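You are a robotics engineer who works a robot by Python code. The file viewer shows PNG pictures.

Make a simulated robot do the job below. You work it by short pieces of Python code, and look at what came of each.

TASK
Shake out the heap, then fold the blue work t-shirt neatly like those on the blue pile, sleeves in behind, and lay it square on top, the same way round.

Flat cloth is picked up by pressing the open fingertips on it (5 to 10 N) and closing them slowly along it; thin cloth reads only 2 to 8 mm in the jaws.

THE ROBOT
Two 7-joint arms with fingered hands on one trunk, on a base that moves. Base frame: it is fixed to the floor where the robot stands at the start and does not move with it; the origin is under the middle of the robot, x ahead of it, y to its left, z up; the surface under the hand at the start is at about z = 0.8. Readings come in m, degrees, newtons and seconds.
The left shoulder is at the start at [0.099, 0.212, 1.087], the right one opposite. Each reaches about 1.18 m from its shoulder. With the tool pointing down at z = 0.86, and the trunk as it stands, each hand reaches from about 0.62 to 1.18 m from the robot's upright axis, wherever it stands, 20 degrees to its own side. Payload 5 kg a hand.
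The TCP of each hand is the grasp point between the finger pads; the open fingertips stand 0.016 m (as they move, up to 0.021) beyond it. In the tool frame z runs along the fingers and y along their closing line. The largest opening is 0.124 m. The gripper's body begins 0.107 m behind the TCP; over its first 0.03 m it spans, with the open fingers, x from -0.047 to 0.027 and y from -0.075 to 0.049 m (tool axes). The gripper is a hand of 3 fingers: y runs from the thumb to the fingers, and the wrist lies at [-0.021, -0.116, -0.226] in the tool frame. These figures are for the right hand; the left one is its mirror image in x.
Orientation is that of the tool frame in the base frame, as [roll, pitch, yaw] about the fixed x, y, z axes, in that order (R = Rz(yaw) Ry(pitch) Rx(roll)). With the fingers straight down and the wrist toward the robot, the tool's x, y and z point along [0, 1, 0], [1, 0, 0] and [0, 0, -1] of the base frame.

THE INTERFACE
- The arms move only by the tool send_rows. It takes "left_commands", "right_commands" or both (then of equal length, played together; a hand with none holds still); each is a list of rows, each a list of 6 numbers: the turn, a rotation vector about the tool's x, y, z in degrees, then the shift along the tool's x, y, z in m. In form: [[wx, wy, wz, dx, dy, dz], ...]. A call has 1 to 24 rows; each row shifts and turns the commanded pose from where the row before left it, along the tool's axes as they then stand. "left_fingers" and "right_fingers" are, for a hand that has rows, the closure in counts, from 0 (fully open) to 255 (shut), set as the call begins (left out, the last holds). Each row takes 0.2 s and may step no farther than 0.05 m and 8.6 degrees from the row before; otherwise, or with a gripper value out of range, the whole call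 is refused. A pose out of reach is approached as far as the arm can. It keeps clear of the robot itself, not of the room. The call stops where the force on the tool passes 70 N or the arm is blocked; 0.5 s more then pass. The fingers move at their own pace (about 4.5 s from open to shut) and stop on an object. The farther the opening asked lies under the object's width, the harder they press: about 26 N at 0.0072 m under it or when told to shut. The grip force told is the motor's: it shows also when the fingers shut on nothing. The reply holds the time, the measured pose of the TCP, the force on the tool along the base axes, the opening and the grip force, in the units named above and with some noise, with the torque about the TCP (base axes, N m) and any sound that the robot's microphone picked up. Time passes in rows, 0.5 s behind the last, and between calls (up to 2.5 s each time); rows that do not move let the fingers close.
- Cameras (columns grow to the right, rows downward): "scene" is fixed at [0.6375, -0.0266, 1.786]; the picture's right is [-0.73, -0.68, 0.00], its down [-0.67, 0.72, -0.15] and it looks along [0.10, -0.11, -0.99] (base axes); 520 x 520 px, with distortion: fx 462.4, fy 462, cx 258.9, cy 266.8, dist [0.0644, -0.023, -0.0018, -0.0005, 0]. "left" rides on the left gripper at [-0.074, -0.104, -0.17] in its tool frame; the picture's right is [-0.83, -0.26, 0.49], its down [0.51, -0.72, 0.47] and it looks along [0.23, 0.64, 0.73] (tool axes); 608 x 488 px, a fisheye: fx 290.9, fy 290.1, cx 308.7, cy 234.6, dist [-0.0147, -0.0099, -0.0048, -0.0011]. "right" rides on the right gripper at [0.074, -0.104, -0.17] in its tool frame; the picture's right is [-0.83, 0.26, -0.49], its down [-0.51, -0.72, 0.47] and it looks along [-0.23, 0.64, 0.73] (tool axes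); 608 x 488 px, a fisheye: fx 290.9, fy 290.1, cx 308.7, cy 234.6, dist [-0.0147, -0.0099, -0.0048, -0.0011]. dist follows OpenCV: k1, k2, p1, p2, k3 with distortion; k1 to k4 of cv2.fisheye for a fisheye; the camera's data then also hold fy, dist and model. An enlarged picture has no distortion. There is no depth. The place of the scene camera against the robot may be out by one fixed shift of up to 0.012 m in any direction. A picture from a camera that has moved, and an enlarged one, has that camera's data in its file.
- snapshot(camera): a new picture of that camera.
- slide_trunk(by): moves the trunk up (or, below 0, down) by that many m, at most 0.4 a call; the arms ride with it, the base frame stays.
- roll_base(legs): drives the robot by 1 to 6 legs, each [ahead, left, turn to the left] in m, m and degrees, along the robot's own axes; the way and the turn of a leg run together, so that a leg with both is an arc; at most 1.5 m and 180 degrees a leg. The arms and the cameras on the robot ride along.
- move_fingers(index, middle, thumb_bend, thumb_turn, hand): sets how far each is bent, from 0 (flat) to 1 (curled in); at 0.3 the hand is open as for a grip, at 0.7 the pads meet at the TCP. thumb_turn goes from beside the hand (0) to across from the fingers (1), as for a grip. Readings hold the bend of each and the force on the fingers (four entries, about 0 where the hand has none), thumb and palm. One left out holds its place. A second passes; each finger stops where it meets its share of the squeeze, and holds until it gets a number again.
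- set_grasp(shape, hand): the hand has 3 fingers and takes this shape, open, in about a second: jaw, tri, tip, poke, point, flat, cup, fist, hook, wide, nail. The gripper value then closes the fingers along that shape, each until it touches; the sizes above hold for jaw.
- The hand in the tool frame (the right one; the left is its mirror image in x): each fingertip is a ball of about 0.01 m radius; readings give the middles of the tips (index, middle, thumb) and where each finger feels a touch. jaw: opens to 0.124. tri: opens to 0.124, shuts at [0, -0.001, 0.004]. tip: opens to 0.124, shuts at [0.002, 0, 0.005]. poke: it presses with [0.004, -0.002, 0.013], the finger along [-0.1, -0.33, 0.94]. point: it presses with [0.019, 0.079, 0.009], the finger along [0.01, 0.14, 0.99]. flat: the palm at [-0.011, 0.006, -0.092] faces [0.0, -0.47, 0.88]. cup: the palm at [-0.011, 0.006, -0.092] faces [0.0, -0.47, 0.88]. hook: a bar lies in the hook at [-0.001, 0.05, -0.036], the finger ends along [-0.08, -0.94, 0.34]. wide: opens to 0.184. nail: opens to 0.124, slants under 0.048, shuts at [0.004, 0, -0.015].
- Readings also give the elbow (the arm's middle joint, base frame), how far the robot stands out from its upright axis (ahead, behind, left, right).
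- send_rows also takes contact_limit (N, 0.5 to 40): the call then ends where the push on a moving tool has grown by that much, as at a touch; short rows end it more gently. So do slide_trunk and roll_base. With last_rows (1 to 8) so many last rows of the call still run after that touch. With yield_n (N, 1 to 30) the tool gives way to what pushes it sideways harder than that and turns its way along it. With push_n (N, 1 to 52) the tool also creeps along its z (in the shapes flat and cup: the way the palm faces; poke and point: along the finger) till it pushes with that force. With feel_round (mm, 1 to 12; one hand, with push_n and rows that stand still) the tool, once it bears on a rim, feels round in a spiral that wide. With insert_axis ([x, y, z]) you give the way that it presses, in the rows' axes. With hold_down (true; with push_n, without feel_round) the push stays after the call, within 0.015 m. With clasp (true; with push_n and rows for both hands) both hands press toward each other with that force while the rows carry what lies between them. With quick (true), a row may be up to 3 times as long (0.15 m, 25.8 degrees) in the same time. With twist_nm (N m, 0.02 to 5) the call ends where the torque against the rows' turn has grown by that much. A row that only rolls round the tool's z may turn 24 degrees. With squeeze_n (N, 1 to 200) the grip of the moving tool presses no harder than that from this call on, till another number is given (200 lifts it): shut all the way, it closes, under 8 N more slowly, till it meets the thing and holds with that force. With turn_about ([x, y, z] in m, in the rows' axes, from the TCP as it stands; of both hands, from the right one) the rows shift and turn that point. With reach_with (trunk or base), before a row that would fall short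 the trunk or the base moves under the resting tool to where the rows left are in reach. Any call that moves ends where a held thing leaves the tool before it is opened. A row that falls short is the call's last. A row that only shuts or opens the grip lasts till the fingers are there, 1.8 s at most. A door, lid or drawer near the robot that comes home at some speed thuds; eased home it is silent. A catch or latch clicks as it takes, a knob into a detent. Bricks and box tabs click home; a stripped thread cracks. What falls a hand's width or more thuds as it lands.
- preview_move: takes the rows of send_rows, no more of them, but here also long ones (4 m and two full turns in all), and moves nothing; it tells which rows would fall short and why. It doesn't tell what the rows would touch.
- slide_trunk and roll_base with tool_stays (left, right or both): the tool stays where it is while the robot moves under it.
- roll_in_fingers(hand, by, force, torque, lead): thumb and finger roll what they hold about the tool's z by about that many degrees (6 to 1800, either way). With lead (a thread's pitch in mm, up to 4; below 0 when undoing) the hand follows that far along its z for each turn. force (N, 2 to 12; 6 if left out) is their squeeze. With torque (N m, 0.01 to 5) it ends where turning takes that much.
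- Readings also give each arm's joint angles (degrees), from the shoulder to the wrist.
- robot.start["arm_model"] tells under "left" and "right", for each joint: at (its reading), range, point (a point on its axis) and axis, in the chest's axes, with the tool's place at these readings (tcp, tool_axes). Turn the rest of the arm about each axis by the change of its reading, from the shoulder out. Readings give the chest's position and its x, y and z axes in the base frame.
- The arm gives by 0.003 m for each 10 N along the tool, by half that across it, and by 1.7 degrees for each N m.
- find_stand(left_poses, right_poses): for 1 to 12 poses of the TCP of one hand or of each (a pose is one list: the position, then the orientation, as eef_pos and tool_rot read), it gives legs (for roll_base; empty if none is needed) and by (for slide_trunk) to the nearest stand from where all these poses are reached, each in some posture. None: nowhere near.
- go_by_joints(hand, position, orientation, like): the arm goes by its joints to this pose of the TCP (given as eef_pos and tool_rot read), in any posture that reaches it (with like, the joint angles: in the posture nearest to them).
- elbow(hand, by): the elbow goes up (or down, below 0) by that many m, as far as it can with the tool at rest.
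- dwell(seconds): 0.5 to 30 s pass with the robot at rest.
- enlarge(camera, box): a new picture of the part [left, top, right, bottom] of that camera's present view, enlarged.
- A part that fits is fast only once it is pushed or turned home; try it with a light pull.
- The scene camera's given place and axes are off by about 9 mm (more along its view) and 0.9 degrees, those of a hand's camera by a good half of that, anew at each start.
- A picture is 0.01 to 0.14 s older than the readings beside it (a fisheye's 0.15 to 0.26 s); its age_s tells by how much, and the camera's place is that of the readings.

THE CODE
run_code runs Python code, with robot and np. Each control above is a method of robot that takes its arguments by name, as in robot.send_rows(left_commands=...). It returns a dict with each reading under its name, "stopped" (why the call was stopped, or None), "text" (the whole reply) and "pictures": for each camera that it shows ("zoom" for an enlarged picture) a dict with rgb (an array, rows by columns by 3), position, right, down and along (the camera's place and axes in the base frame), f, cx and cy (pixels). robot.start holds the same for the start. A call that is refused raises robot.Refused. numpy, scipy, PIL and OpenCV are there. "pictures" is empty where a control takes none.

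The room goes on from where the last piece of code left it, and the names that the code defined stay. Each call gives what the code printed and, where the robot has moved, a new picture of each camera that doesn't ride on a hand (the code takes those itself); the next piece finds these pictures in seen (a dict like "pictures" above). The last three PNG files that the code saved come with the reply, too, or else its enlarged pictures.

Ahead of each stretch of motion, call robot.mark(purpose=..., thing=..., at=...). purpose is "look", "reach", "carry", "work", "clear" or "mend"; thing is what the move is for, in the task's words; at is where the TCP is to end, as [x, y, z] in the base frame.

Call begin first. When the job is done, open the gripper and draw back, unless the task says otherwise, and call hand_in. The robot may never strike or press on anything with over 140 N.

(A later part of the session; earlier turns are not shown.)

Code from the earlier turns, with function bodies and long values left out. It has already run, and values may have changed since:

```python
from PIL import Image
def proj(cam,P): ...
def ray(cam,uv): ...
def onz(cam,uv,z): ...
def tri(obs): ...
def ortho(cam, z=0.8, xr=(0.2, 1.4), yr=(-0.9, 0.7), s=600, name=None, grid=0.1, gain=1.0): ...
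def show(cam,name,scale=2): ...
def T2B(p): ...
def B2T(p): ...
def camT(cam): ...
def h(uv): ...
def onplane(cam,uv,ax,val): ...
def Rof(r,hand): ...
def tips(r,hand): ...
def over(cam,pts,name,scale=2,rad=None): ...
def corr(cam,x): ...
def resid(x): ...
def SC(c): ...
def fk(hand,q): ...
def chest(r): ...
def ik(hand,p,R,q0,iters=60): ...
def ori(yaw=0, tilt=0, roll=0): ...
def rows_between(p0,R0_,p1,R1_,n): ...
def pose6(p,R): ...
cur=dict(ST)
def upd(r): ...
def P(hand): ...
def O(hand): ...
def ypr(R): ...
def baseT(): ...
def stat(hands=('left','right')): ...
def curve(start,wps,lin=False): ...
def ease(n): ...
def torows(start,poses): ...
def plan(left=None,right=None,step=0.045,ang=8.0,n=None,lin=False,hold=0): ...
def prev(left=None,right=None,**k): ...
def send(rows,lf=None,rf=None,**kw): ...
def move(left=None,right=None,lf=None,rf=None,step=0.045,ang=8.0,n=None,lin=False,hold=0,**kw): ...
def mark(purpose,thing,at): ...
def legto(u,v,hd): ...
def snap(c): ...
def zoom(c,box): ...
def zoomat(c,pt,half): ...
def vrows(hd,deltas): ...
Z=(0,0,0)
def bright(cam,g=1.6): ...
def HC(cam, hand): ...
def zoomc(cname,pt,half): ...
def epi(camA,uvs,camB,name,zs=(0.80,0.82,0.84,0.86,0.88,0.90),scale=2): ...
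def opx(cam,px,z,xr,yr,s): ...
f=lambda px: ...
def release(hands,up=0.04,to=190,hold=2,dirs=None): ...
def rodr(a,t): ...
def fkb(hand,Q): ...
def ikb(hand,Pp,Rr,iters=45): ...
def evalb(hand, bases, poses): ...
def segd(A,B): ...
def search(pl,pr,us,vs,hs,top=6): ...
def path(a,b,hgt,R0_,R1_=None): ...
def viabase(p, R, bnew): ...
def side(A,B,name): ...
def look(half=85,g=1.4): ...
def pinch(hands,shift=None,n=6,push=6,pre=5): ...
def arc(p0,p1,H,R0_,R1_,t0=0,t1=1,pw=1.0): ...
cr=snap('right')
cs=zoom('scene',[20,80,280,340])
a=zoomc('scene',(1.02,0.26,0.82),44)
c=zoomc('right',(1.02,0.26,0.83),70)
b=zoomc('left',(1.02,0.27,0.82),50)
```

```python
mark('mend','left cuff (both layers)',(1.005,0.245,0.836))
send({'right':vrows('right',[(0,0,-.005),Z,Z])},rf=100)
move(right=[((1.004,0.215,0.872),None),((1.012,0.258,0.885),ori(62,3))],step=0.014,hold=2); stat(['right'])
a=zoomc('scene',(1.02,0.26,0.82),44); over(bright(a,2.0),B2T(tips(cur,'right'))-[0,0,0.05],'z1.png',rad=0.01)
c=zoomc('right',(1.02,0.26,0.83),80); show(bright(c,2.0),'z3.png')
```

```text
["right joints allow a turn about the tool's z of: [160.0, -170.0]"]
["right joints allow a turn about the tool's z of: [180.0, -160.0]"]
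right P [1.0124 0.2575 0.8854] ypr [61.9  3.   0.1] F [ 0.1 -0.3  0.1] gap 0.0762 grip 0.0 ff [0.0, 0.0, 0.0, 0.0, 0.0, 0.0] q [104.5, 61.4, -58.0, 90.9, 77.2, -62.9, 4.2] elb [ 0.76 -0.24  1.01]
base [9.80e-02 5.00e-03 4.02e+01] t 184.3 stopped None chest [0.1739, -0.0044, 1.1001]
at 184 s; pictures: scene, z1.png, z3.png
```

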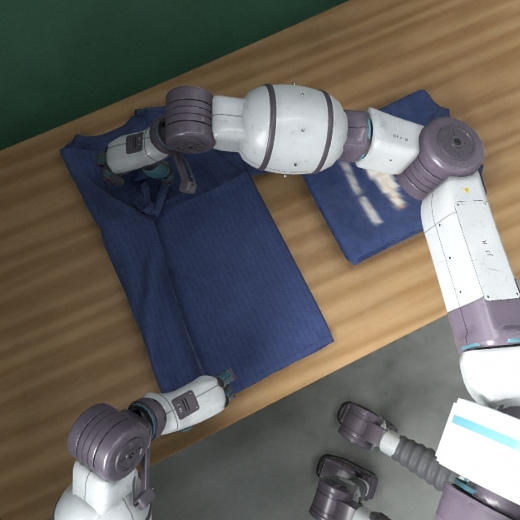

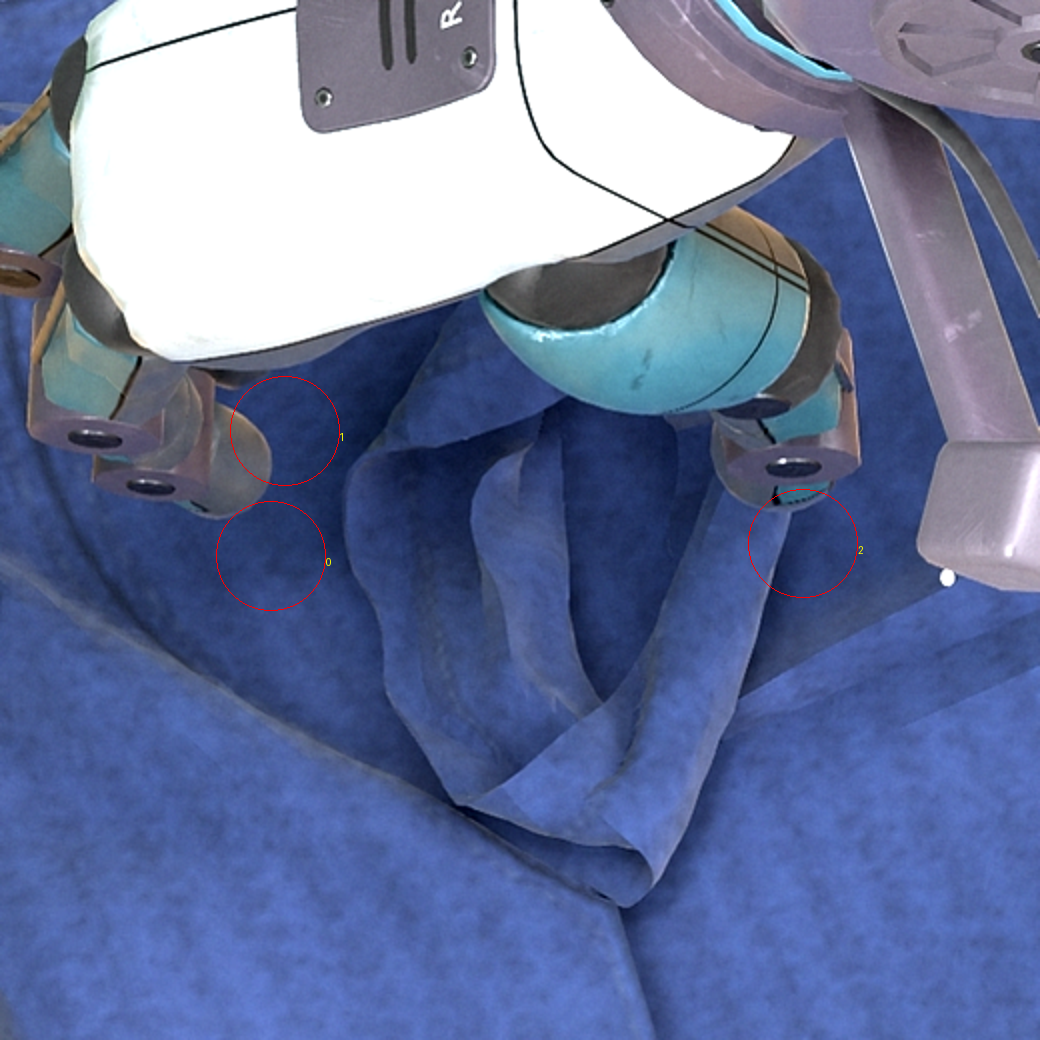

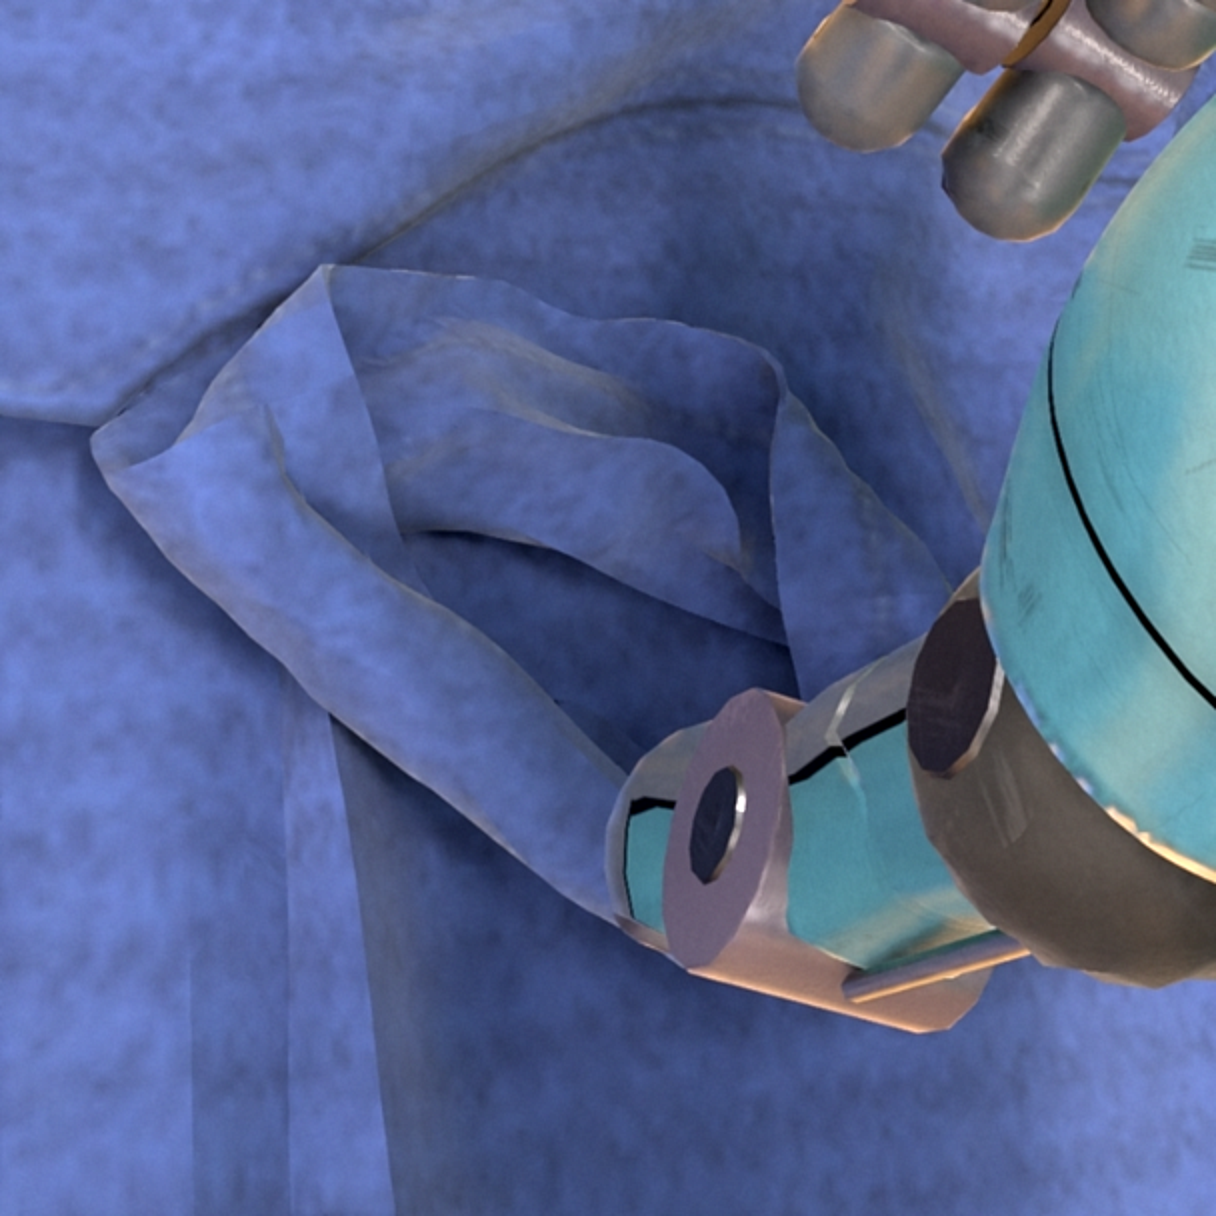

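```python
RR=ori(62,3)
move(right=[((1.011,0.254,0.836),RR)],step=0.014)
move(right=[((0.997,0.228,0.836),RR)],rf=255,n=13,hold=2); stat(['right'])
c=zoomc('right',P('right'),90); show(bright(c,2.0),'z3.png')
a=zoomc('scene',(1.02,0.26,0.82),60); show(bright(a,2.0),'z1.png')
```

```text
["right joints allow a turn about the tool's z of: [170.0, -160.0]"]
["right joints allow a turn about the tool's z of: [170.0, -170.0]"]
right P [0.9975 0.2287 0.8366] ypr [61.9  3.1  0.1] F [-0.2 -0.2 -0.1] gap 0.0 grip 25.9 ff [0.1, 0.0, 0.0, 0.0, 0.0, 0.0] q [100.0, 65.8, -59.3, 95.2, 77.1, -57.5, 4.9] elb [ 0.75 -0.28  1.  ]
base [9.80e-02 5.00e-03 4.02e+01] t 189.1 stopped None chest [0.174, -0.0044, 1.0987]
at 189 s; pictures: scene, z3.png, z1.png
```

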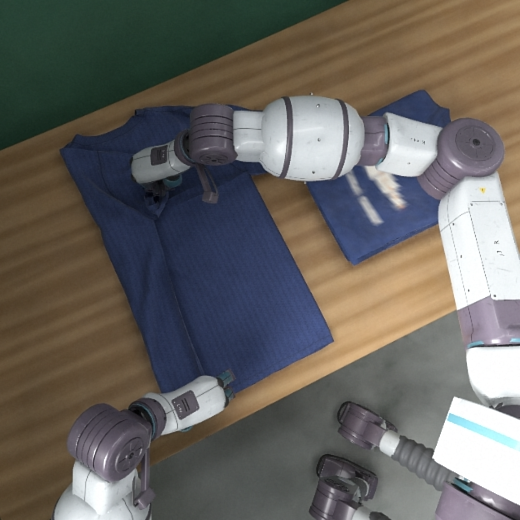

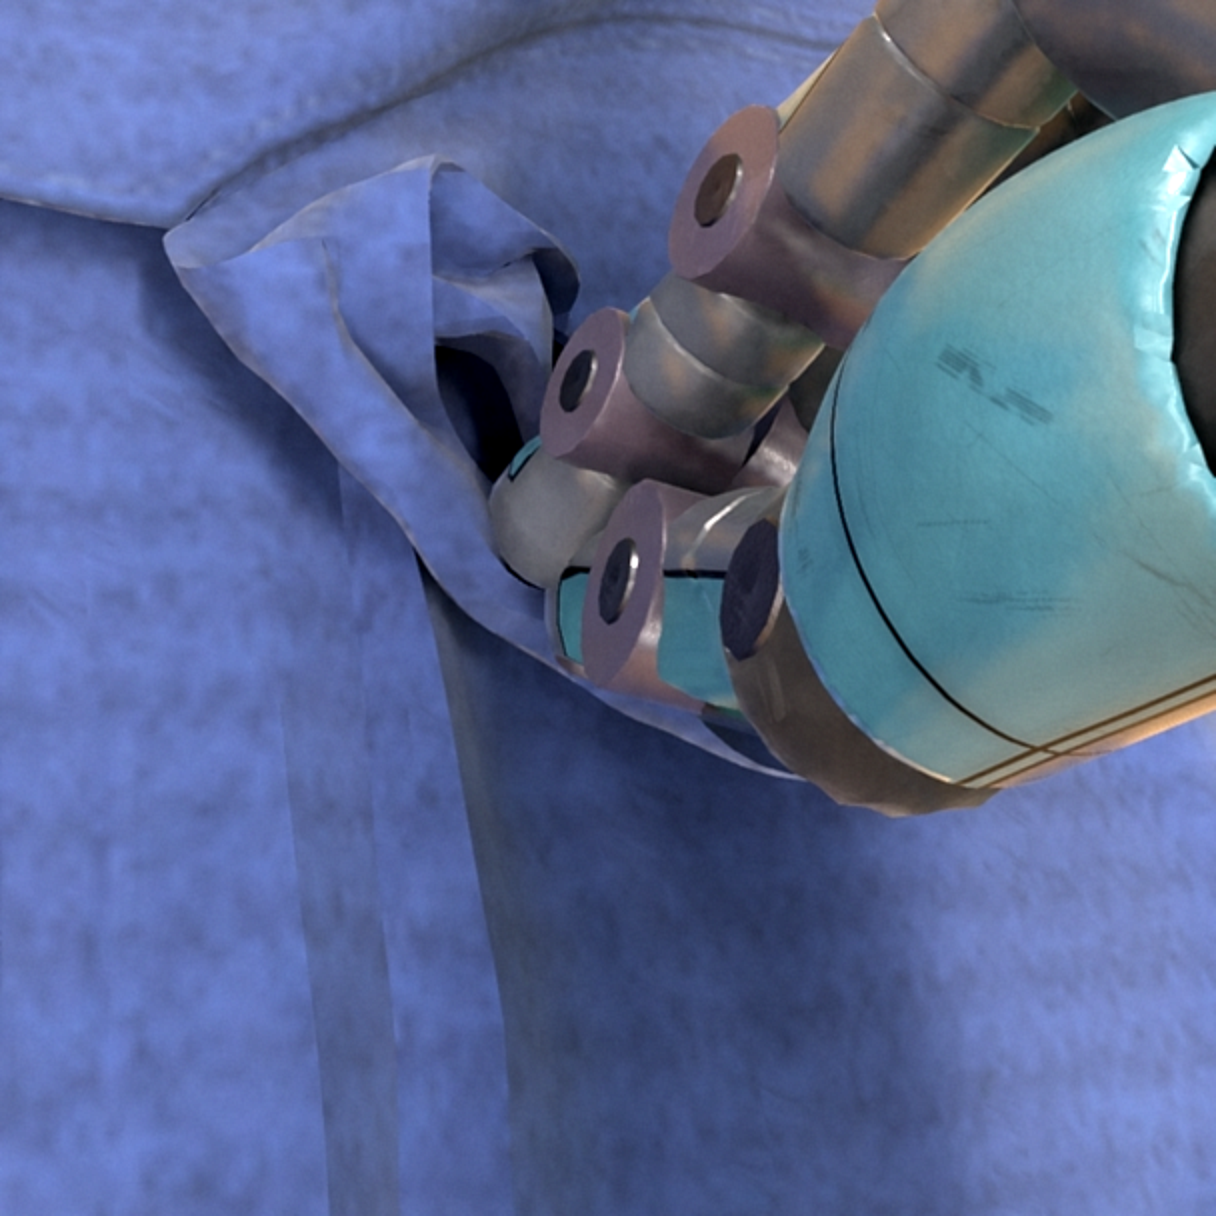

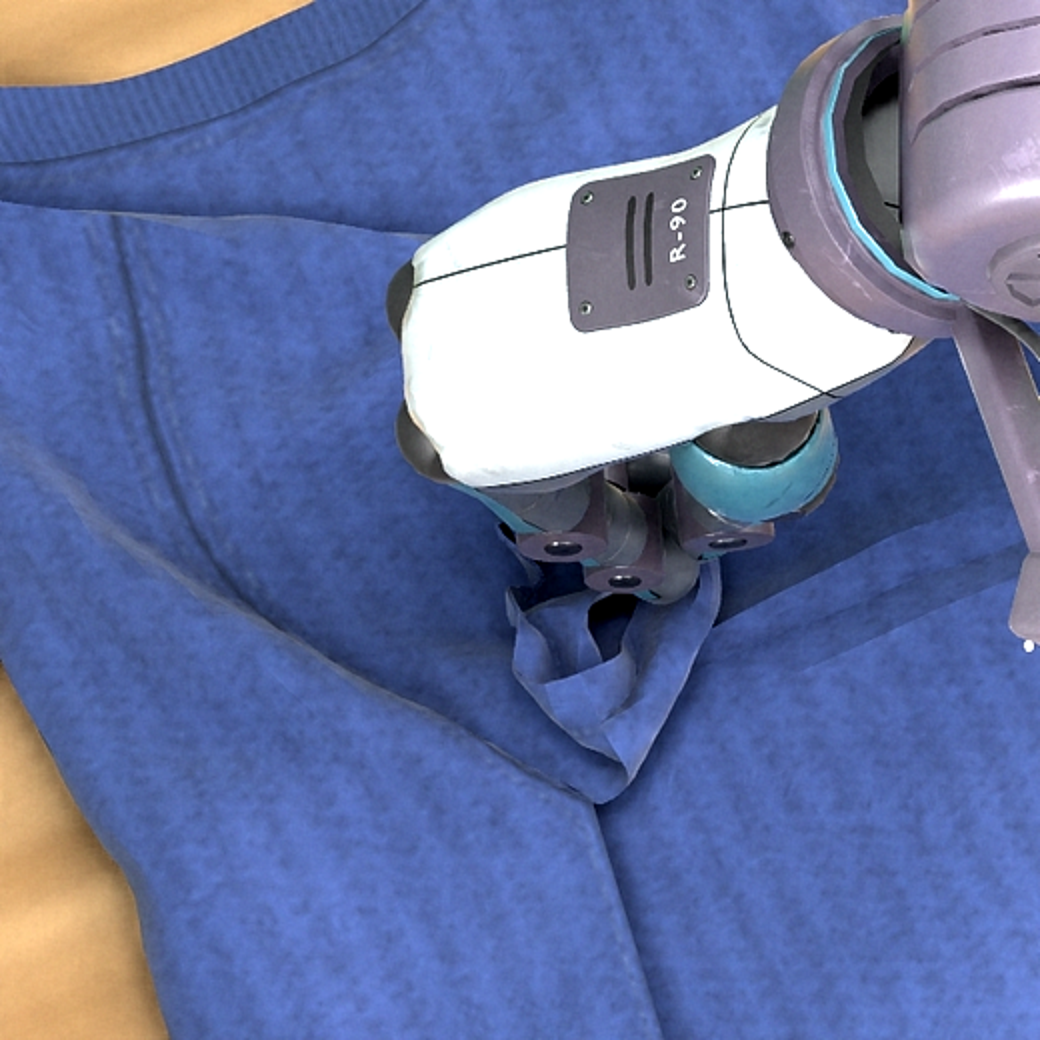

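```python
move(right=[((0.999,0.238,0.875),RR),((1.005,0.29,0.925),RR)],step=0.018,hold=1); stat(['right'])
c=snap('right'); show(bright(c,1.7),'R.png')
a=zoomc('scene',(1.02,0.3,0.85),70); show(bright(a,1.8),'z1.png')
```

```text
["right joints allow a turn about the tool's z of: [180.0, -150.0]"]
right P [1.0045 0.2895 0.9246] ypr [61.9  3.1  0.1] F [-0.  -0.4  0.3] gap 0.0 grip 3.3 ff [0.0, 0.0, 0.0, 0.0, 0.1, 0.1] q [108.8, 58.0, -58.3, 89.9, 76.2, -66.8, 6.5] elb [ 0.77 -0.21  1.02]
base [9.80e-02 5.00e-03 4.02e+01] t 191.7 stopped None chest [0.174, -0.0046, 1.0993]
at 192 s; pictures: scene, R.png, z1.png
```

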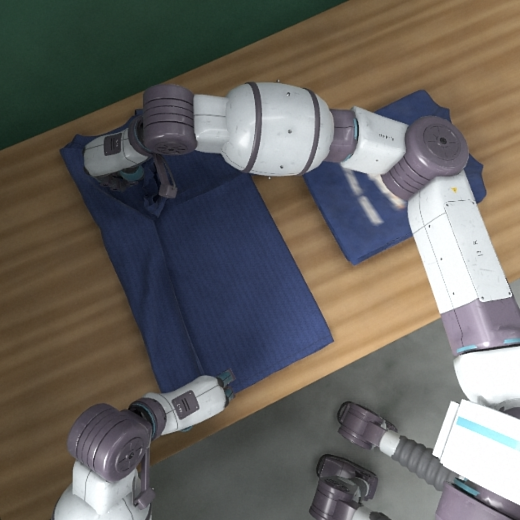

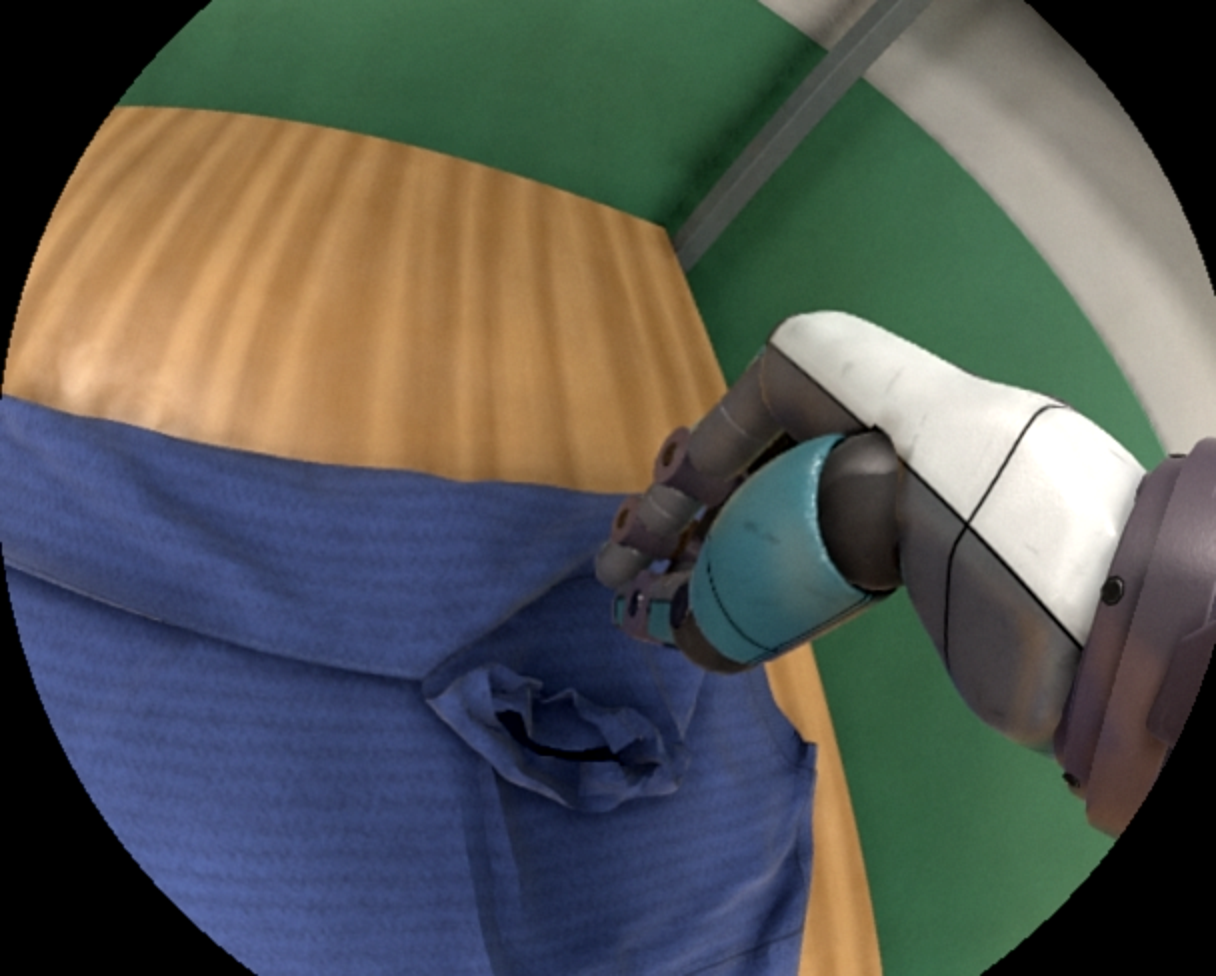

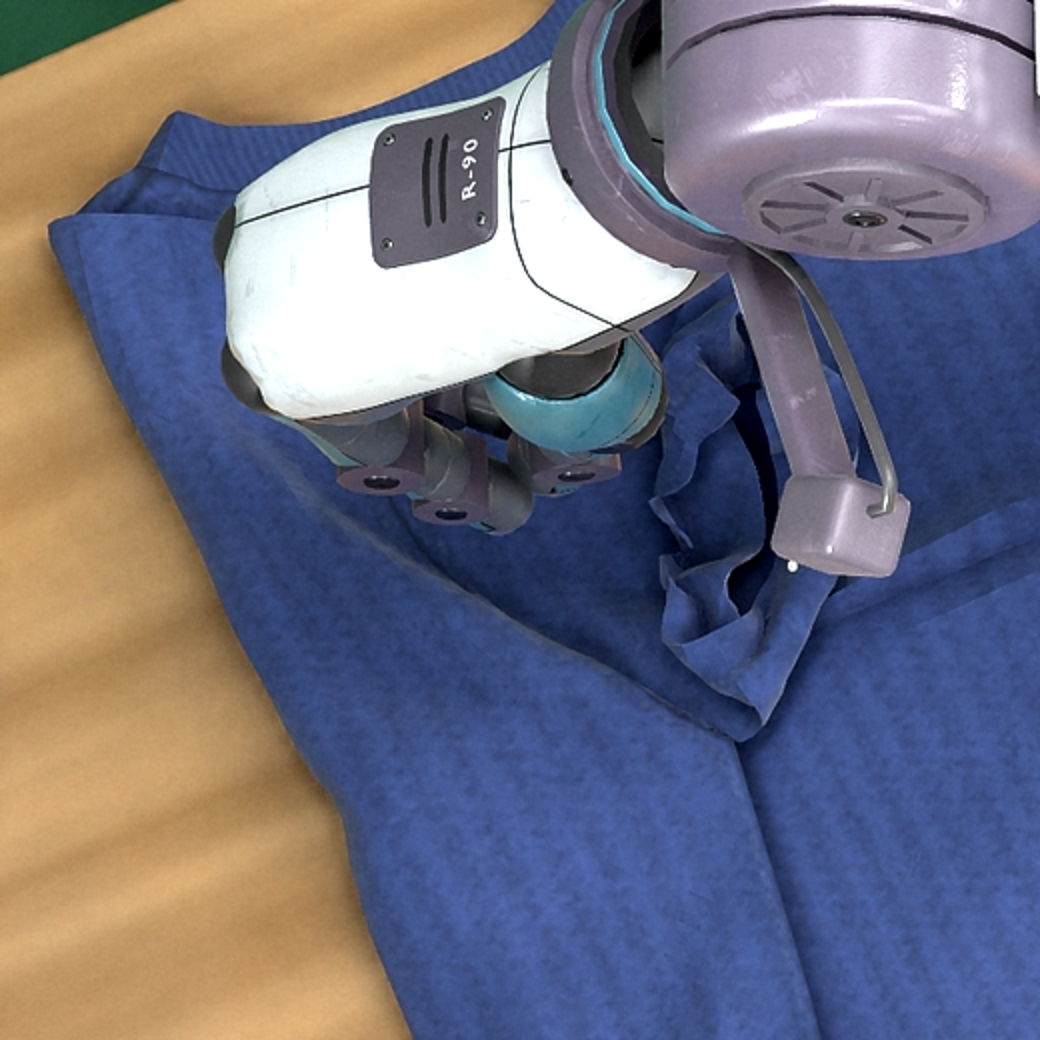

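```python
c=zoomc('right',(1.01,0.245,0.825),75); show(bright(c,2.2),'z3.png')
a=zoomc('scene',(1.01,0.25,0.82),44); show(bright(a,2.2),'z1.png')
b=zoomc('left',(1.0,0.27,0.82),50); show(bright(b,1.6),'z2.png')
```

```text
at 192 s; pictures: z3.png, z1.png, z2.png
```

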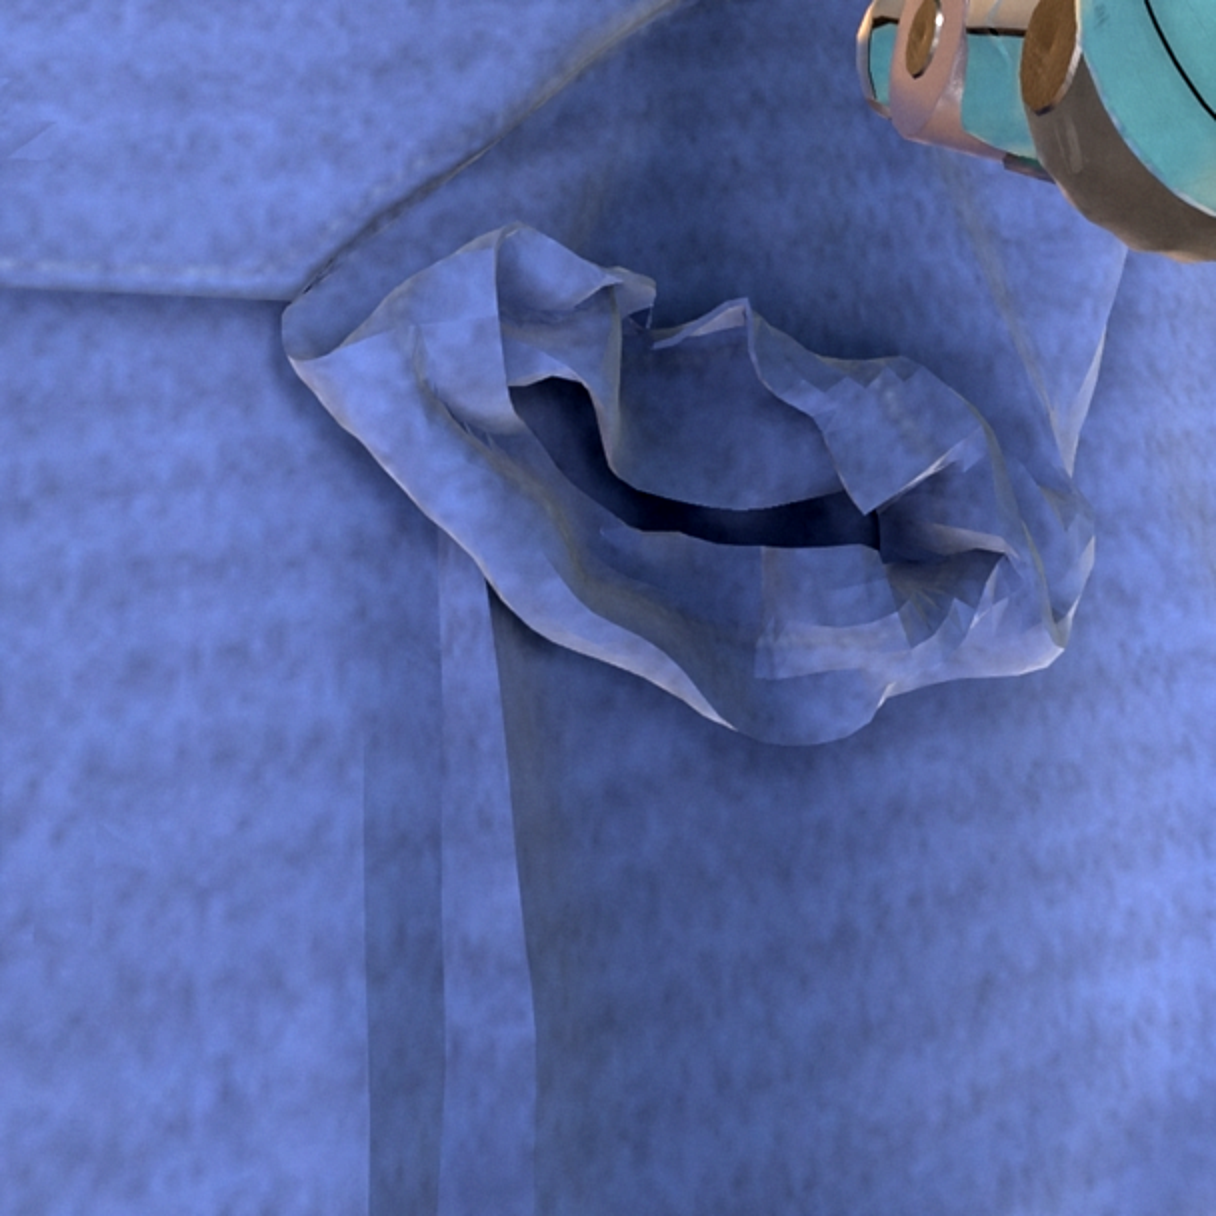

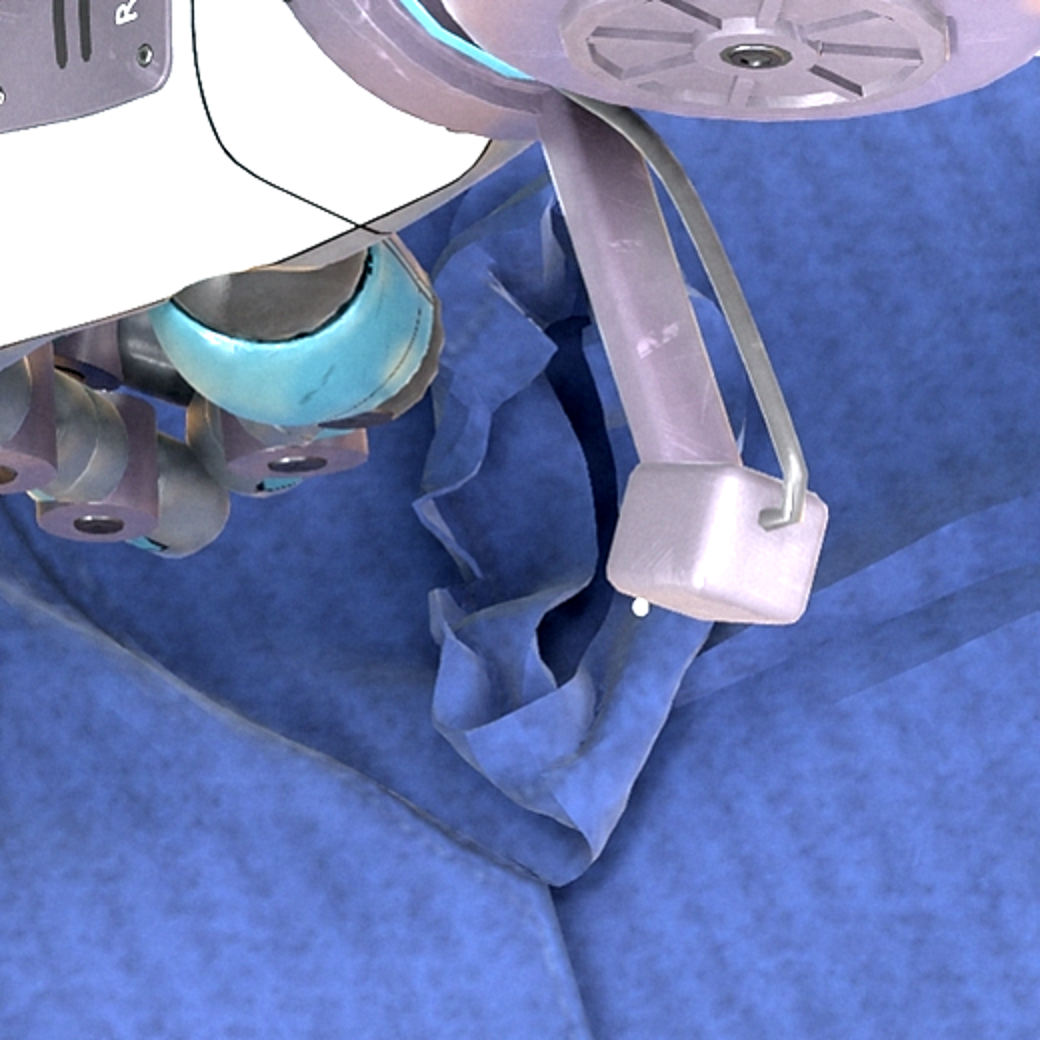

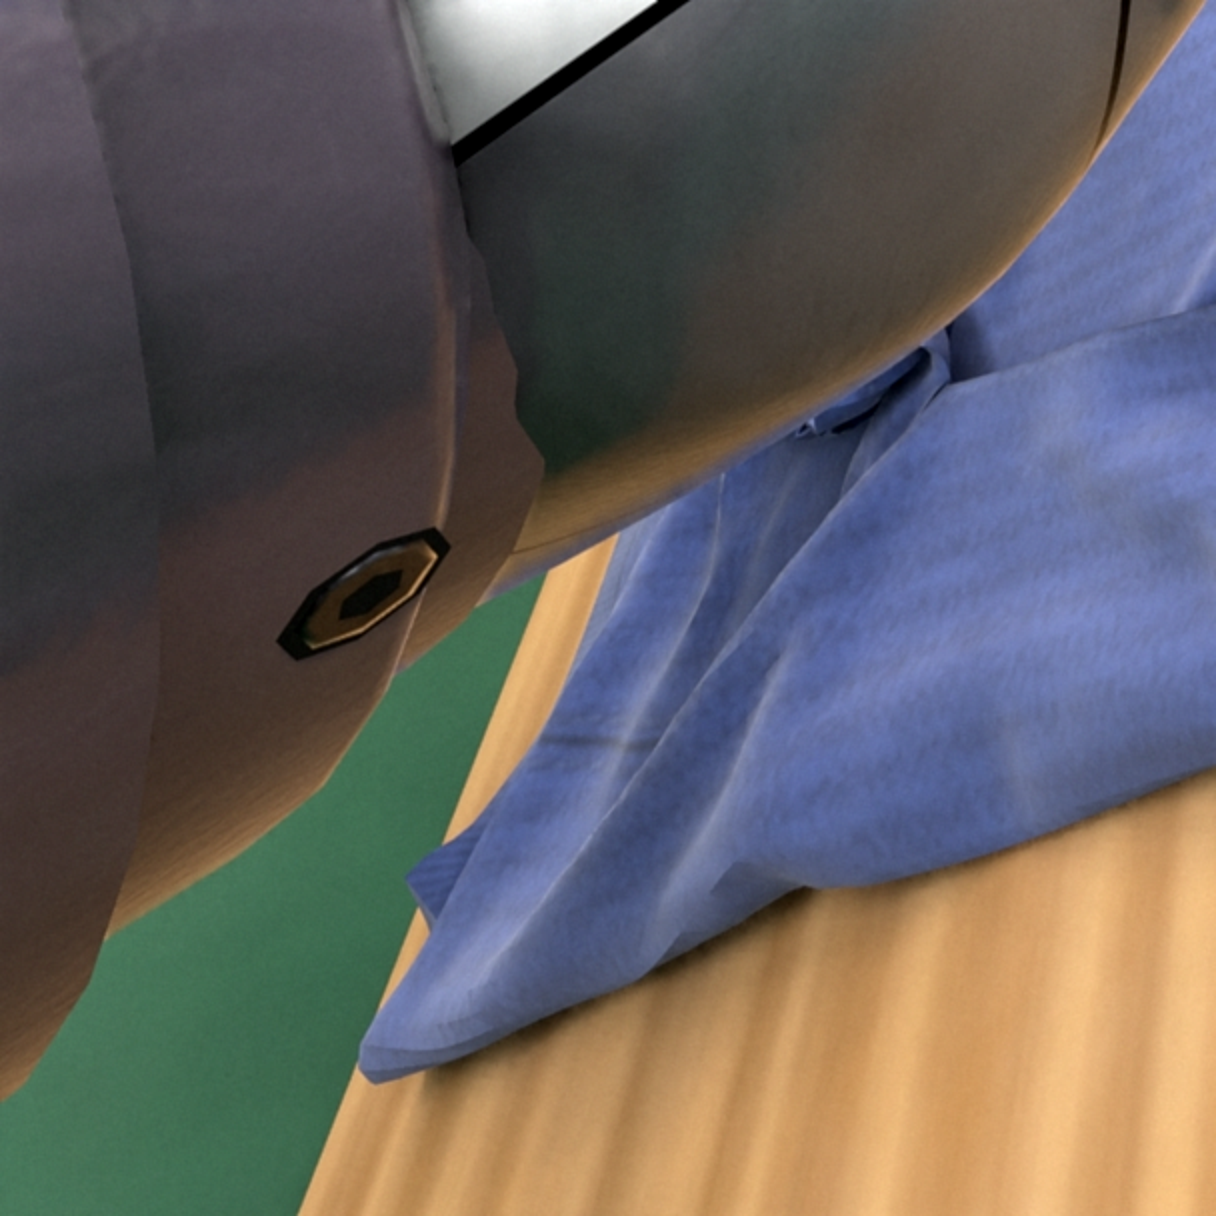

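```python
for nm,p,q in [('lip a',(415,503),(745,300)),('lip b',(557,347),(866,513)),('lip c',(487,411),(815,415)),('lip d',(432,592),(655,283)),('lip e',(465,733),(498,243)),('lip f',(490,262),(985,428)),('lip g',(478,575),(655,345)),('armpit',(552,884),(290,300)),('ua',(592,858),(292,357)),('mouth',(590,320),(880,515)),('mouth2',(592,580),(612,472))]:
    P_,r_=tri([(a,h(p)),(c,h(q))]); print(nm,P_.round(3),r_)
A=ortho(bright(c,2.2),z=0.83,xr=(0.92,1.10),yr=(0.16,0.34),s=4000,grid=0.02); B=ortho(bright(a,2.2),z=0.83,xr=(0.92,1.10),yr=(0.16,0.34),s=4000,grid=0.02); side(A,B,'o0.png')
```

```text
lip a [1.005 0.264 0.857] [0.0011 0.0011]
lip b [1.03  0.232 0.84 ] [0.0023 0.0023]
lip c [1.021 0.248 0.844] [0.0017 0.0017]
lip d [0.985 0.267 0.868] [0.0002 0.0002]
lip e [0.956 0.271 0.882] [0.0016 0.0016]
lip f [1.036 0.237 0.869] [0.0043 0.0043]
lip g [0.984 0.258 0.869] [0.0005 0.0005]
armpit [0.94  0.273 0.838] [0.0025 0.0025]
ua [0.939 0.264 0.844] [0.0024 0.0024]
mouth [1.03  0.228 0.843] [0.0057 0.0057]
mouth2 [0.948 0.237 0.936] [0.0009 0.0009]
at 192 s; pictures: o0.png
```

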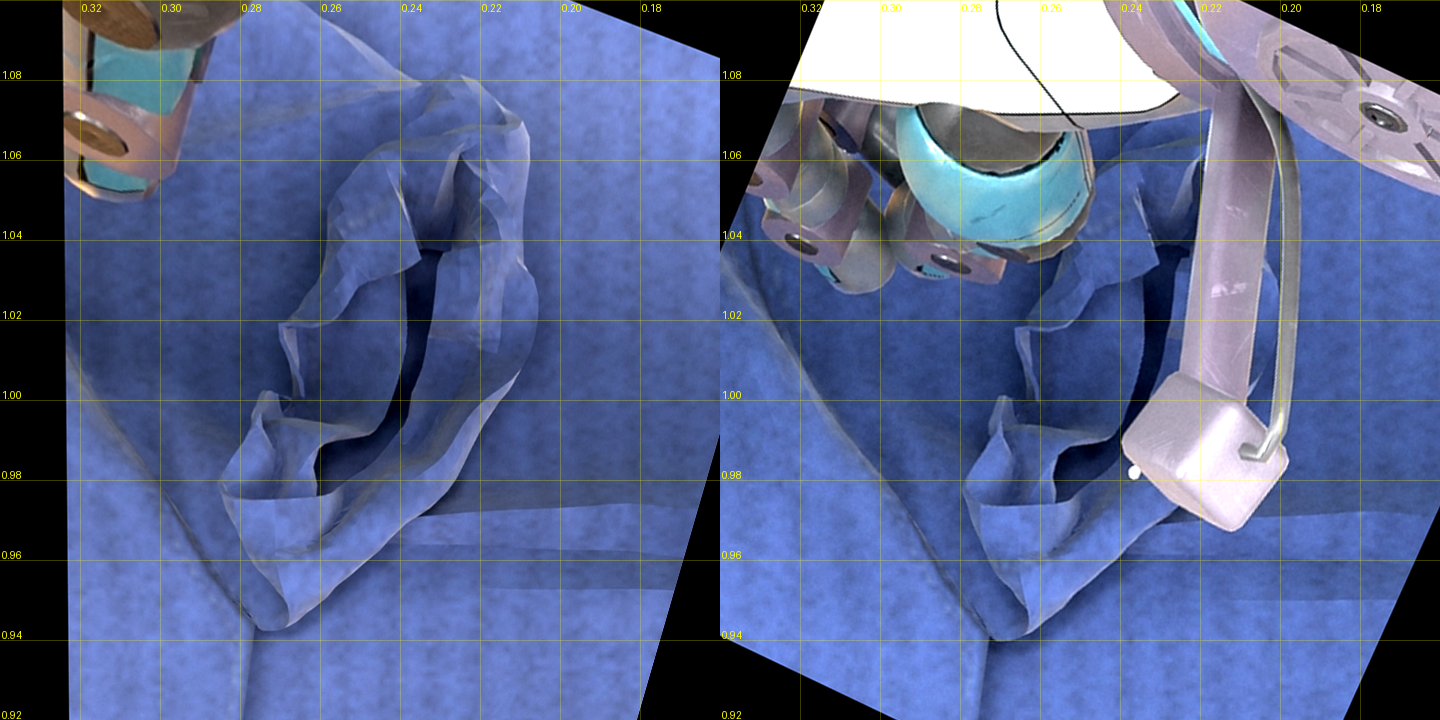

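```python
RR=ori(72,6)
mark('mend','left cuff (upper layer)',(1.014,0.268,0.832))
move(right=[((1.013,0.272,0.875),RR),((1.014,0.268,0.832),RR)],rf=178,step=0.014); stat(['right'])
c=zoomc('right',P('right'),85); A=Image.fromarray(bright(c,2.0)['rgb'])
send({'right':[[0.]*6]*7},rf=255); stat(['right'])
c=zoomc('right',P('right'),85); side(A,Image.fromarray(bright(c,2.0)['rgb']),'hands.png')
```

```text
["right joints allow a turn about the tool's z of: [180.0, -150.0]"]
right P [1.0144 0.2675 0.8321] ypr [72.1  5.5 -0.3] F [-0.  -0.4  0.1] gap 0.0389 grip 0.1 ff [0.0, 0.0, 0.0, 0.0, 0.0, 0.1] q [100.2, 60.5, -57.9, 87.4, 84.4, -56.5, -11.3] elb [ 0.76 -0.24  0.99]
base [9.80e-02 5.00e-03 4.02e+01] t 193.8 stopped None chest [0.1742, -0.0044, 1.0986]
["right joints allow a turn about the tool's z of: [180.0, -150.0]"]
right P [1.0142 0.2677 0.8324] ypr [72.1  5.5 -0.3] F [ 0.  -0.3  0.2] gap 0.0 grip 26.5 ff [0.0, 0.0, 0.0, 0.1, 0.0, 0.1] q [100.2, 60.5, -57.9, 87.4, 84.4, -56.5, -11.3] elb [ 0.76 -0.24  0.99]
base [9.80e-02 5.00e-03 4.02e+01] t 197.2 stopped None chest [0.1741, -0.0044, 1.0987]
at 197 s; pictures: scene, hands.png
```

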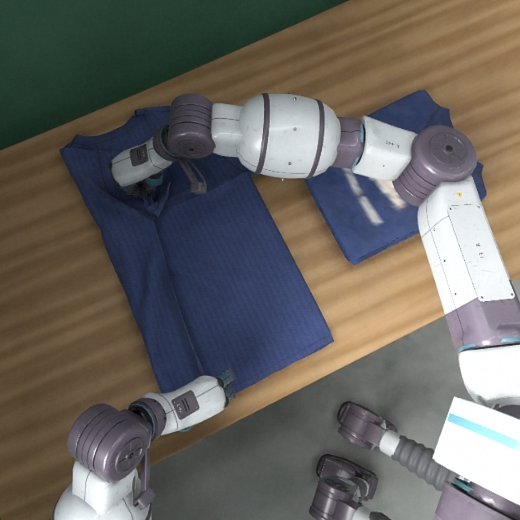

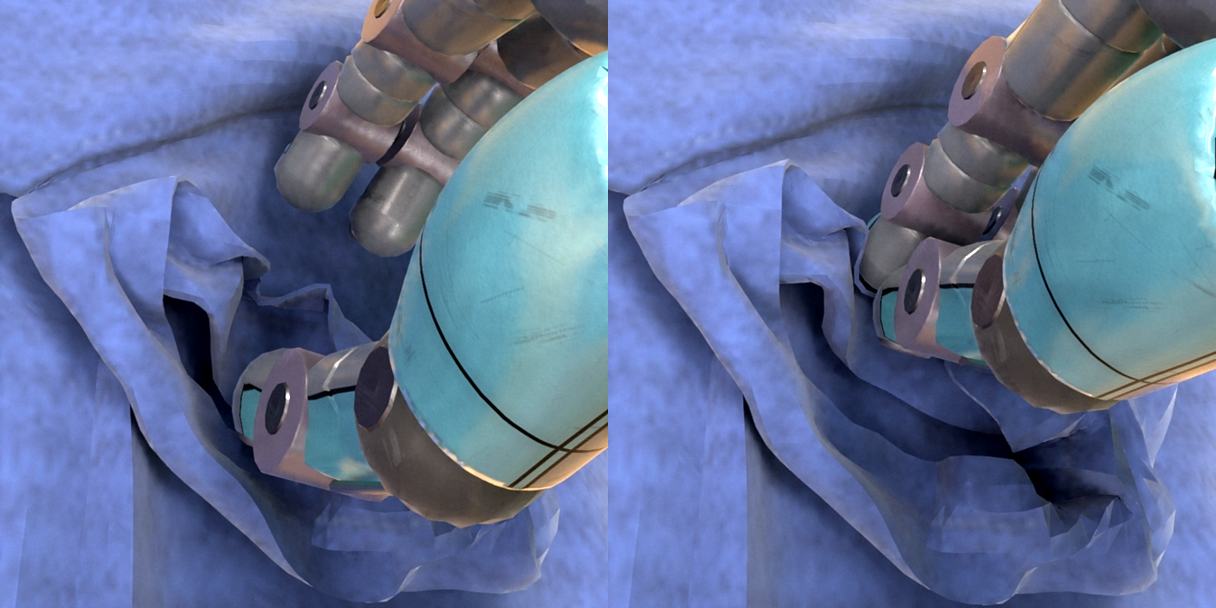

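```python
move(right=[((1.012,0.258,0.855),RR),((1.008,0.238,0.868),ori(68,5))],step=0.012,hold=1); stat(['right'])
c=zoomc('right',P('right'),110); show(bright(c,2.0),'R.png')
a=zoomc('scene',(1.0,0.28,0.83),60); show(bright(a,2.0),'z1.png',1)
```

```text
["right joints allow a turn about the tool's z of: [180.0, -160.0]"]
right P [1.0089 0.2383 0.8676] ypr [68.2  5.   0.1] F [-0.1  0.2  0. ] gap 0.0 grip 25.6 ff [0.0, 0.1, 0.0, 0.0, 0.0, 0.1] q [101.1, 64.2, -56.5, 91.5, 83.4, -59.0, -5.5] elb [ 0.75 -0.27  1.01]
base [9.80e-02 5.00e-03 4.02e+01] t 198.8 stopped None chest [0.1743, -0.0043, 1.0986]
at 199 s; pictures: scene, R.png, z1.png
```

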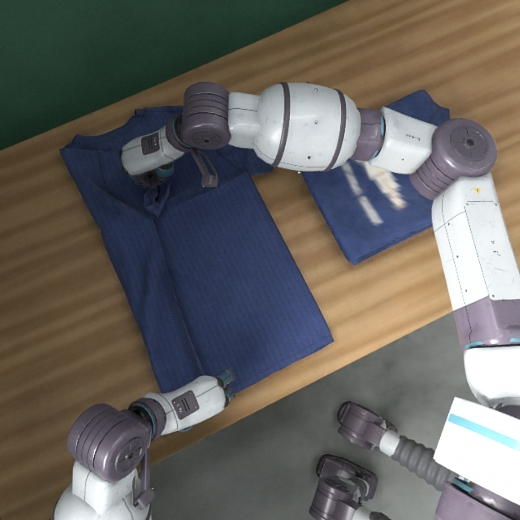

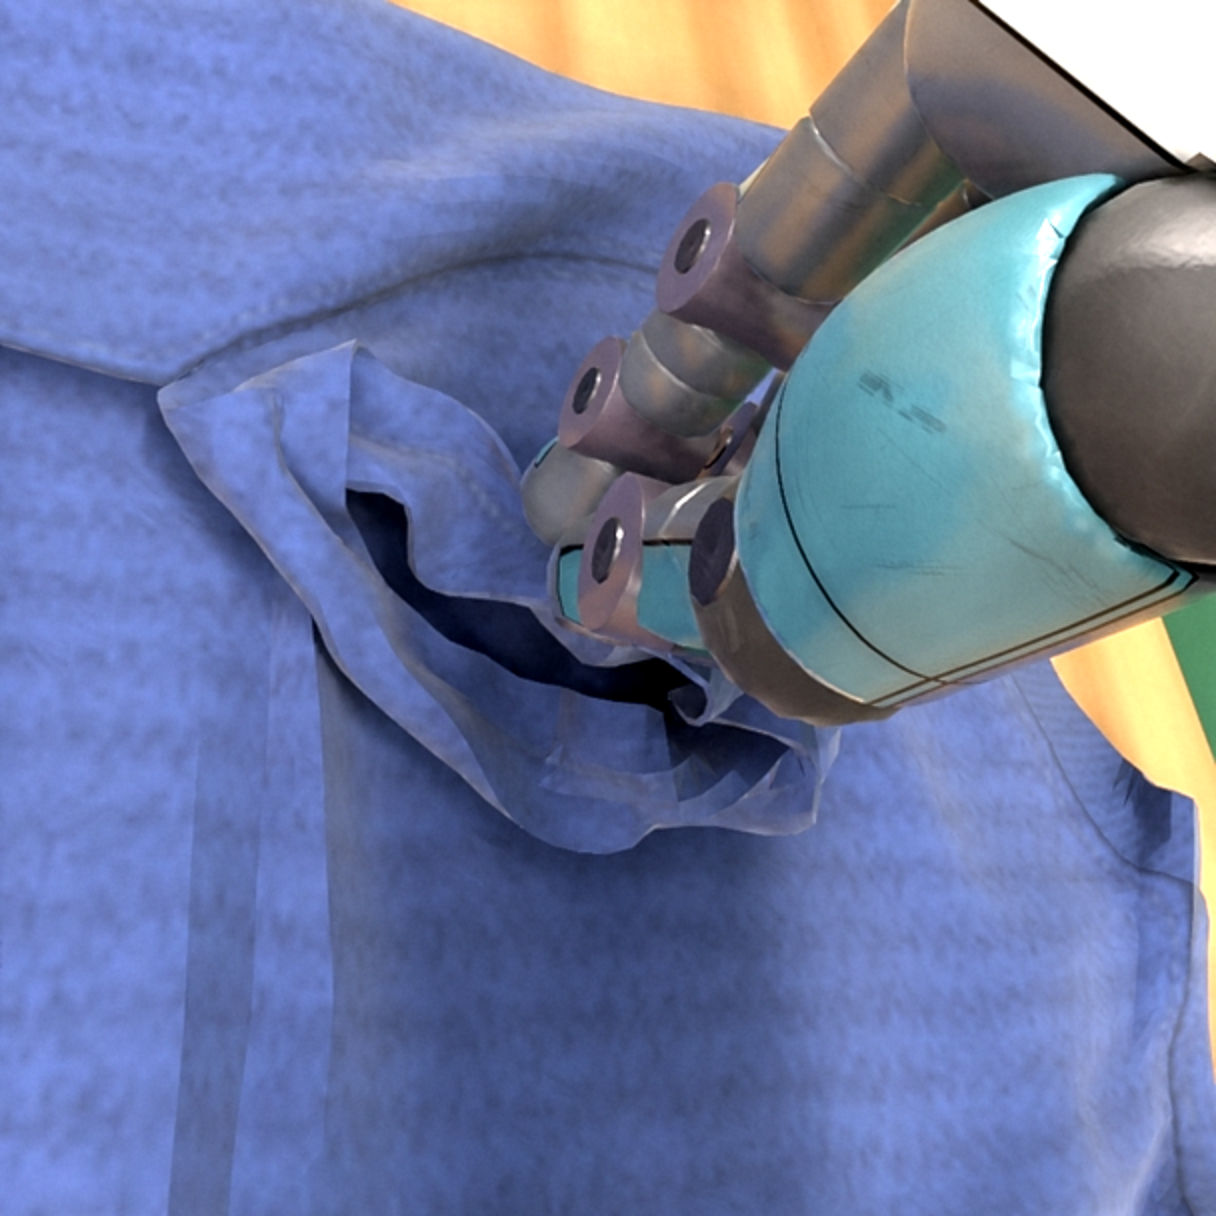

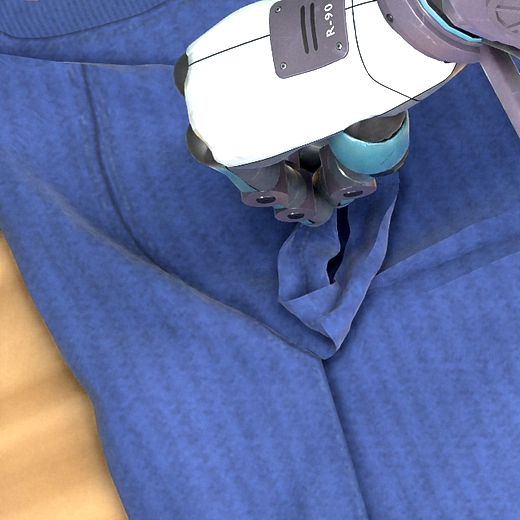

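```python
mark('mend','left side fold (lay it again)',(1.005,0.24,0.84))
move(right=[((1.006,0.245,0.905),ori(66,5)),((1.006,0.32,0.965),ori(66,5)),((1.004,0.41,0.985),ori(68,5)),((1.0,0.47,0.965),ori(70,5))],step=0.022,hold=1); stat(['right'])
c=snap('right'); show(bright(c,1.7),'R.png')
b=zoomc('left',(0.95,0.38,0.86),90); show(bright(b,1.6),'z2.png')
```

```text
["right joints allow a turn about the tool's z of: [150.0, -60.0]"]
right P [0.9998 0.4696 0.9655] ypr [70.1  5.1 -0.1] F [-0.2 -0.2 -0.2] gap 0.0 grip 26.0 ff [0.0, 0.0, 0.0, 0.0, 0.0, 0.1] q [116.6, 37.7, -60.1, 70.6, 75.2, -67.7, -1.7] elb [ 0.79 -0.04  1.04]
base [9.80e-02 5.00e-03 4.02e+01] t 202.7 stopped None chest [0.1737, -0.0045, 1.0999]
at 203 s; pictures: scene, R.png, z2.png
```

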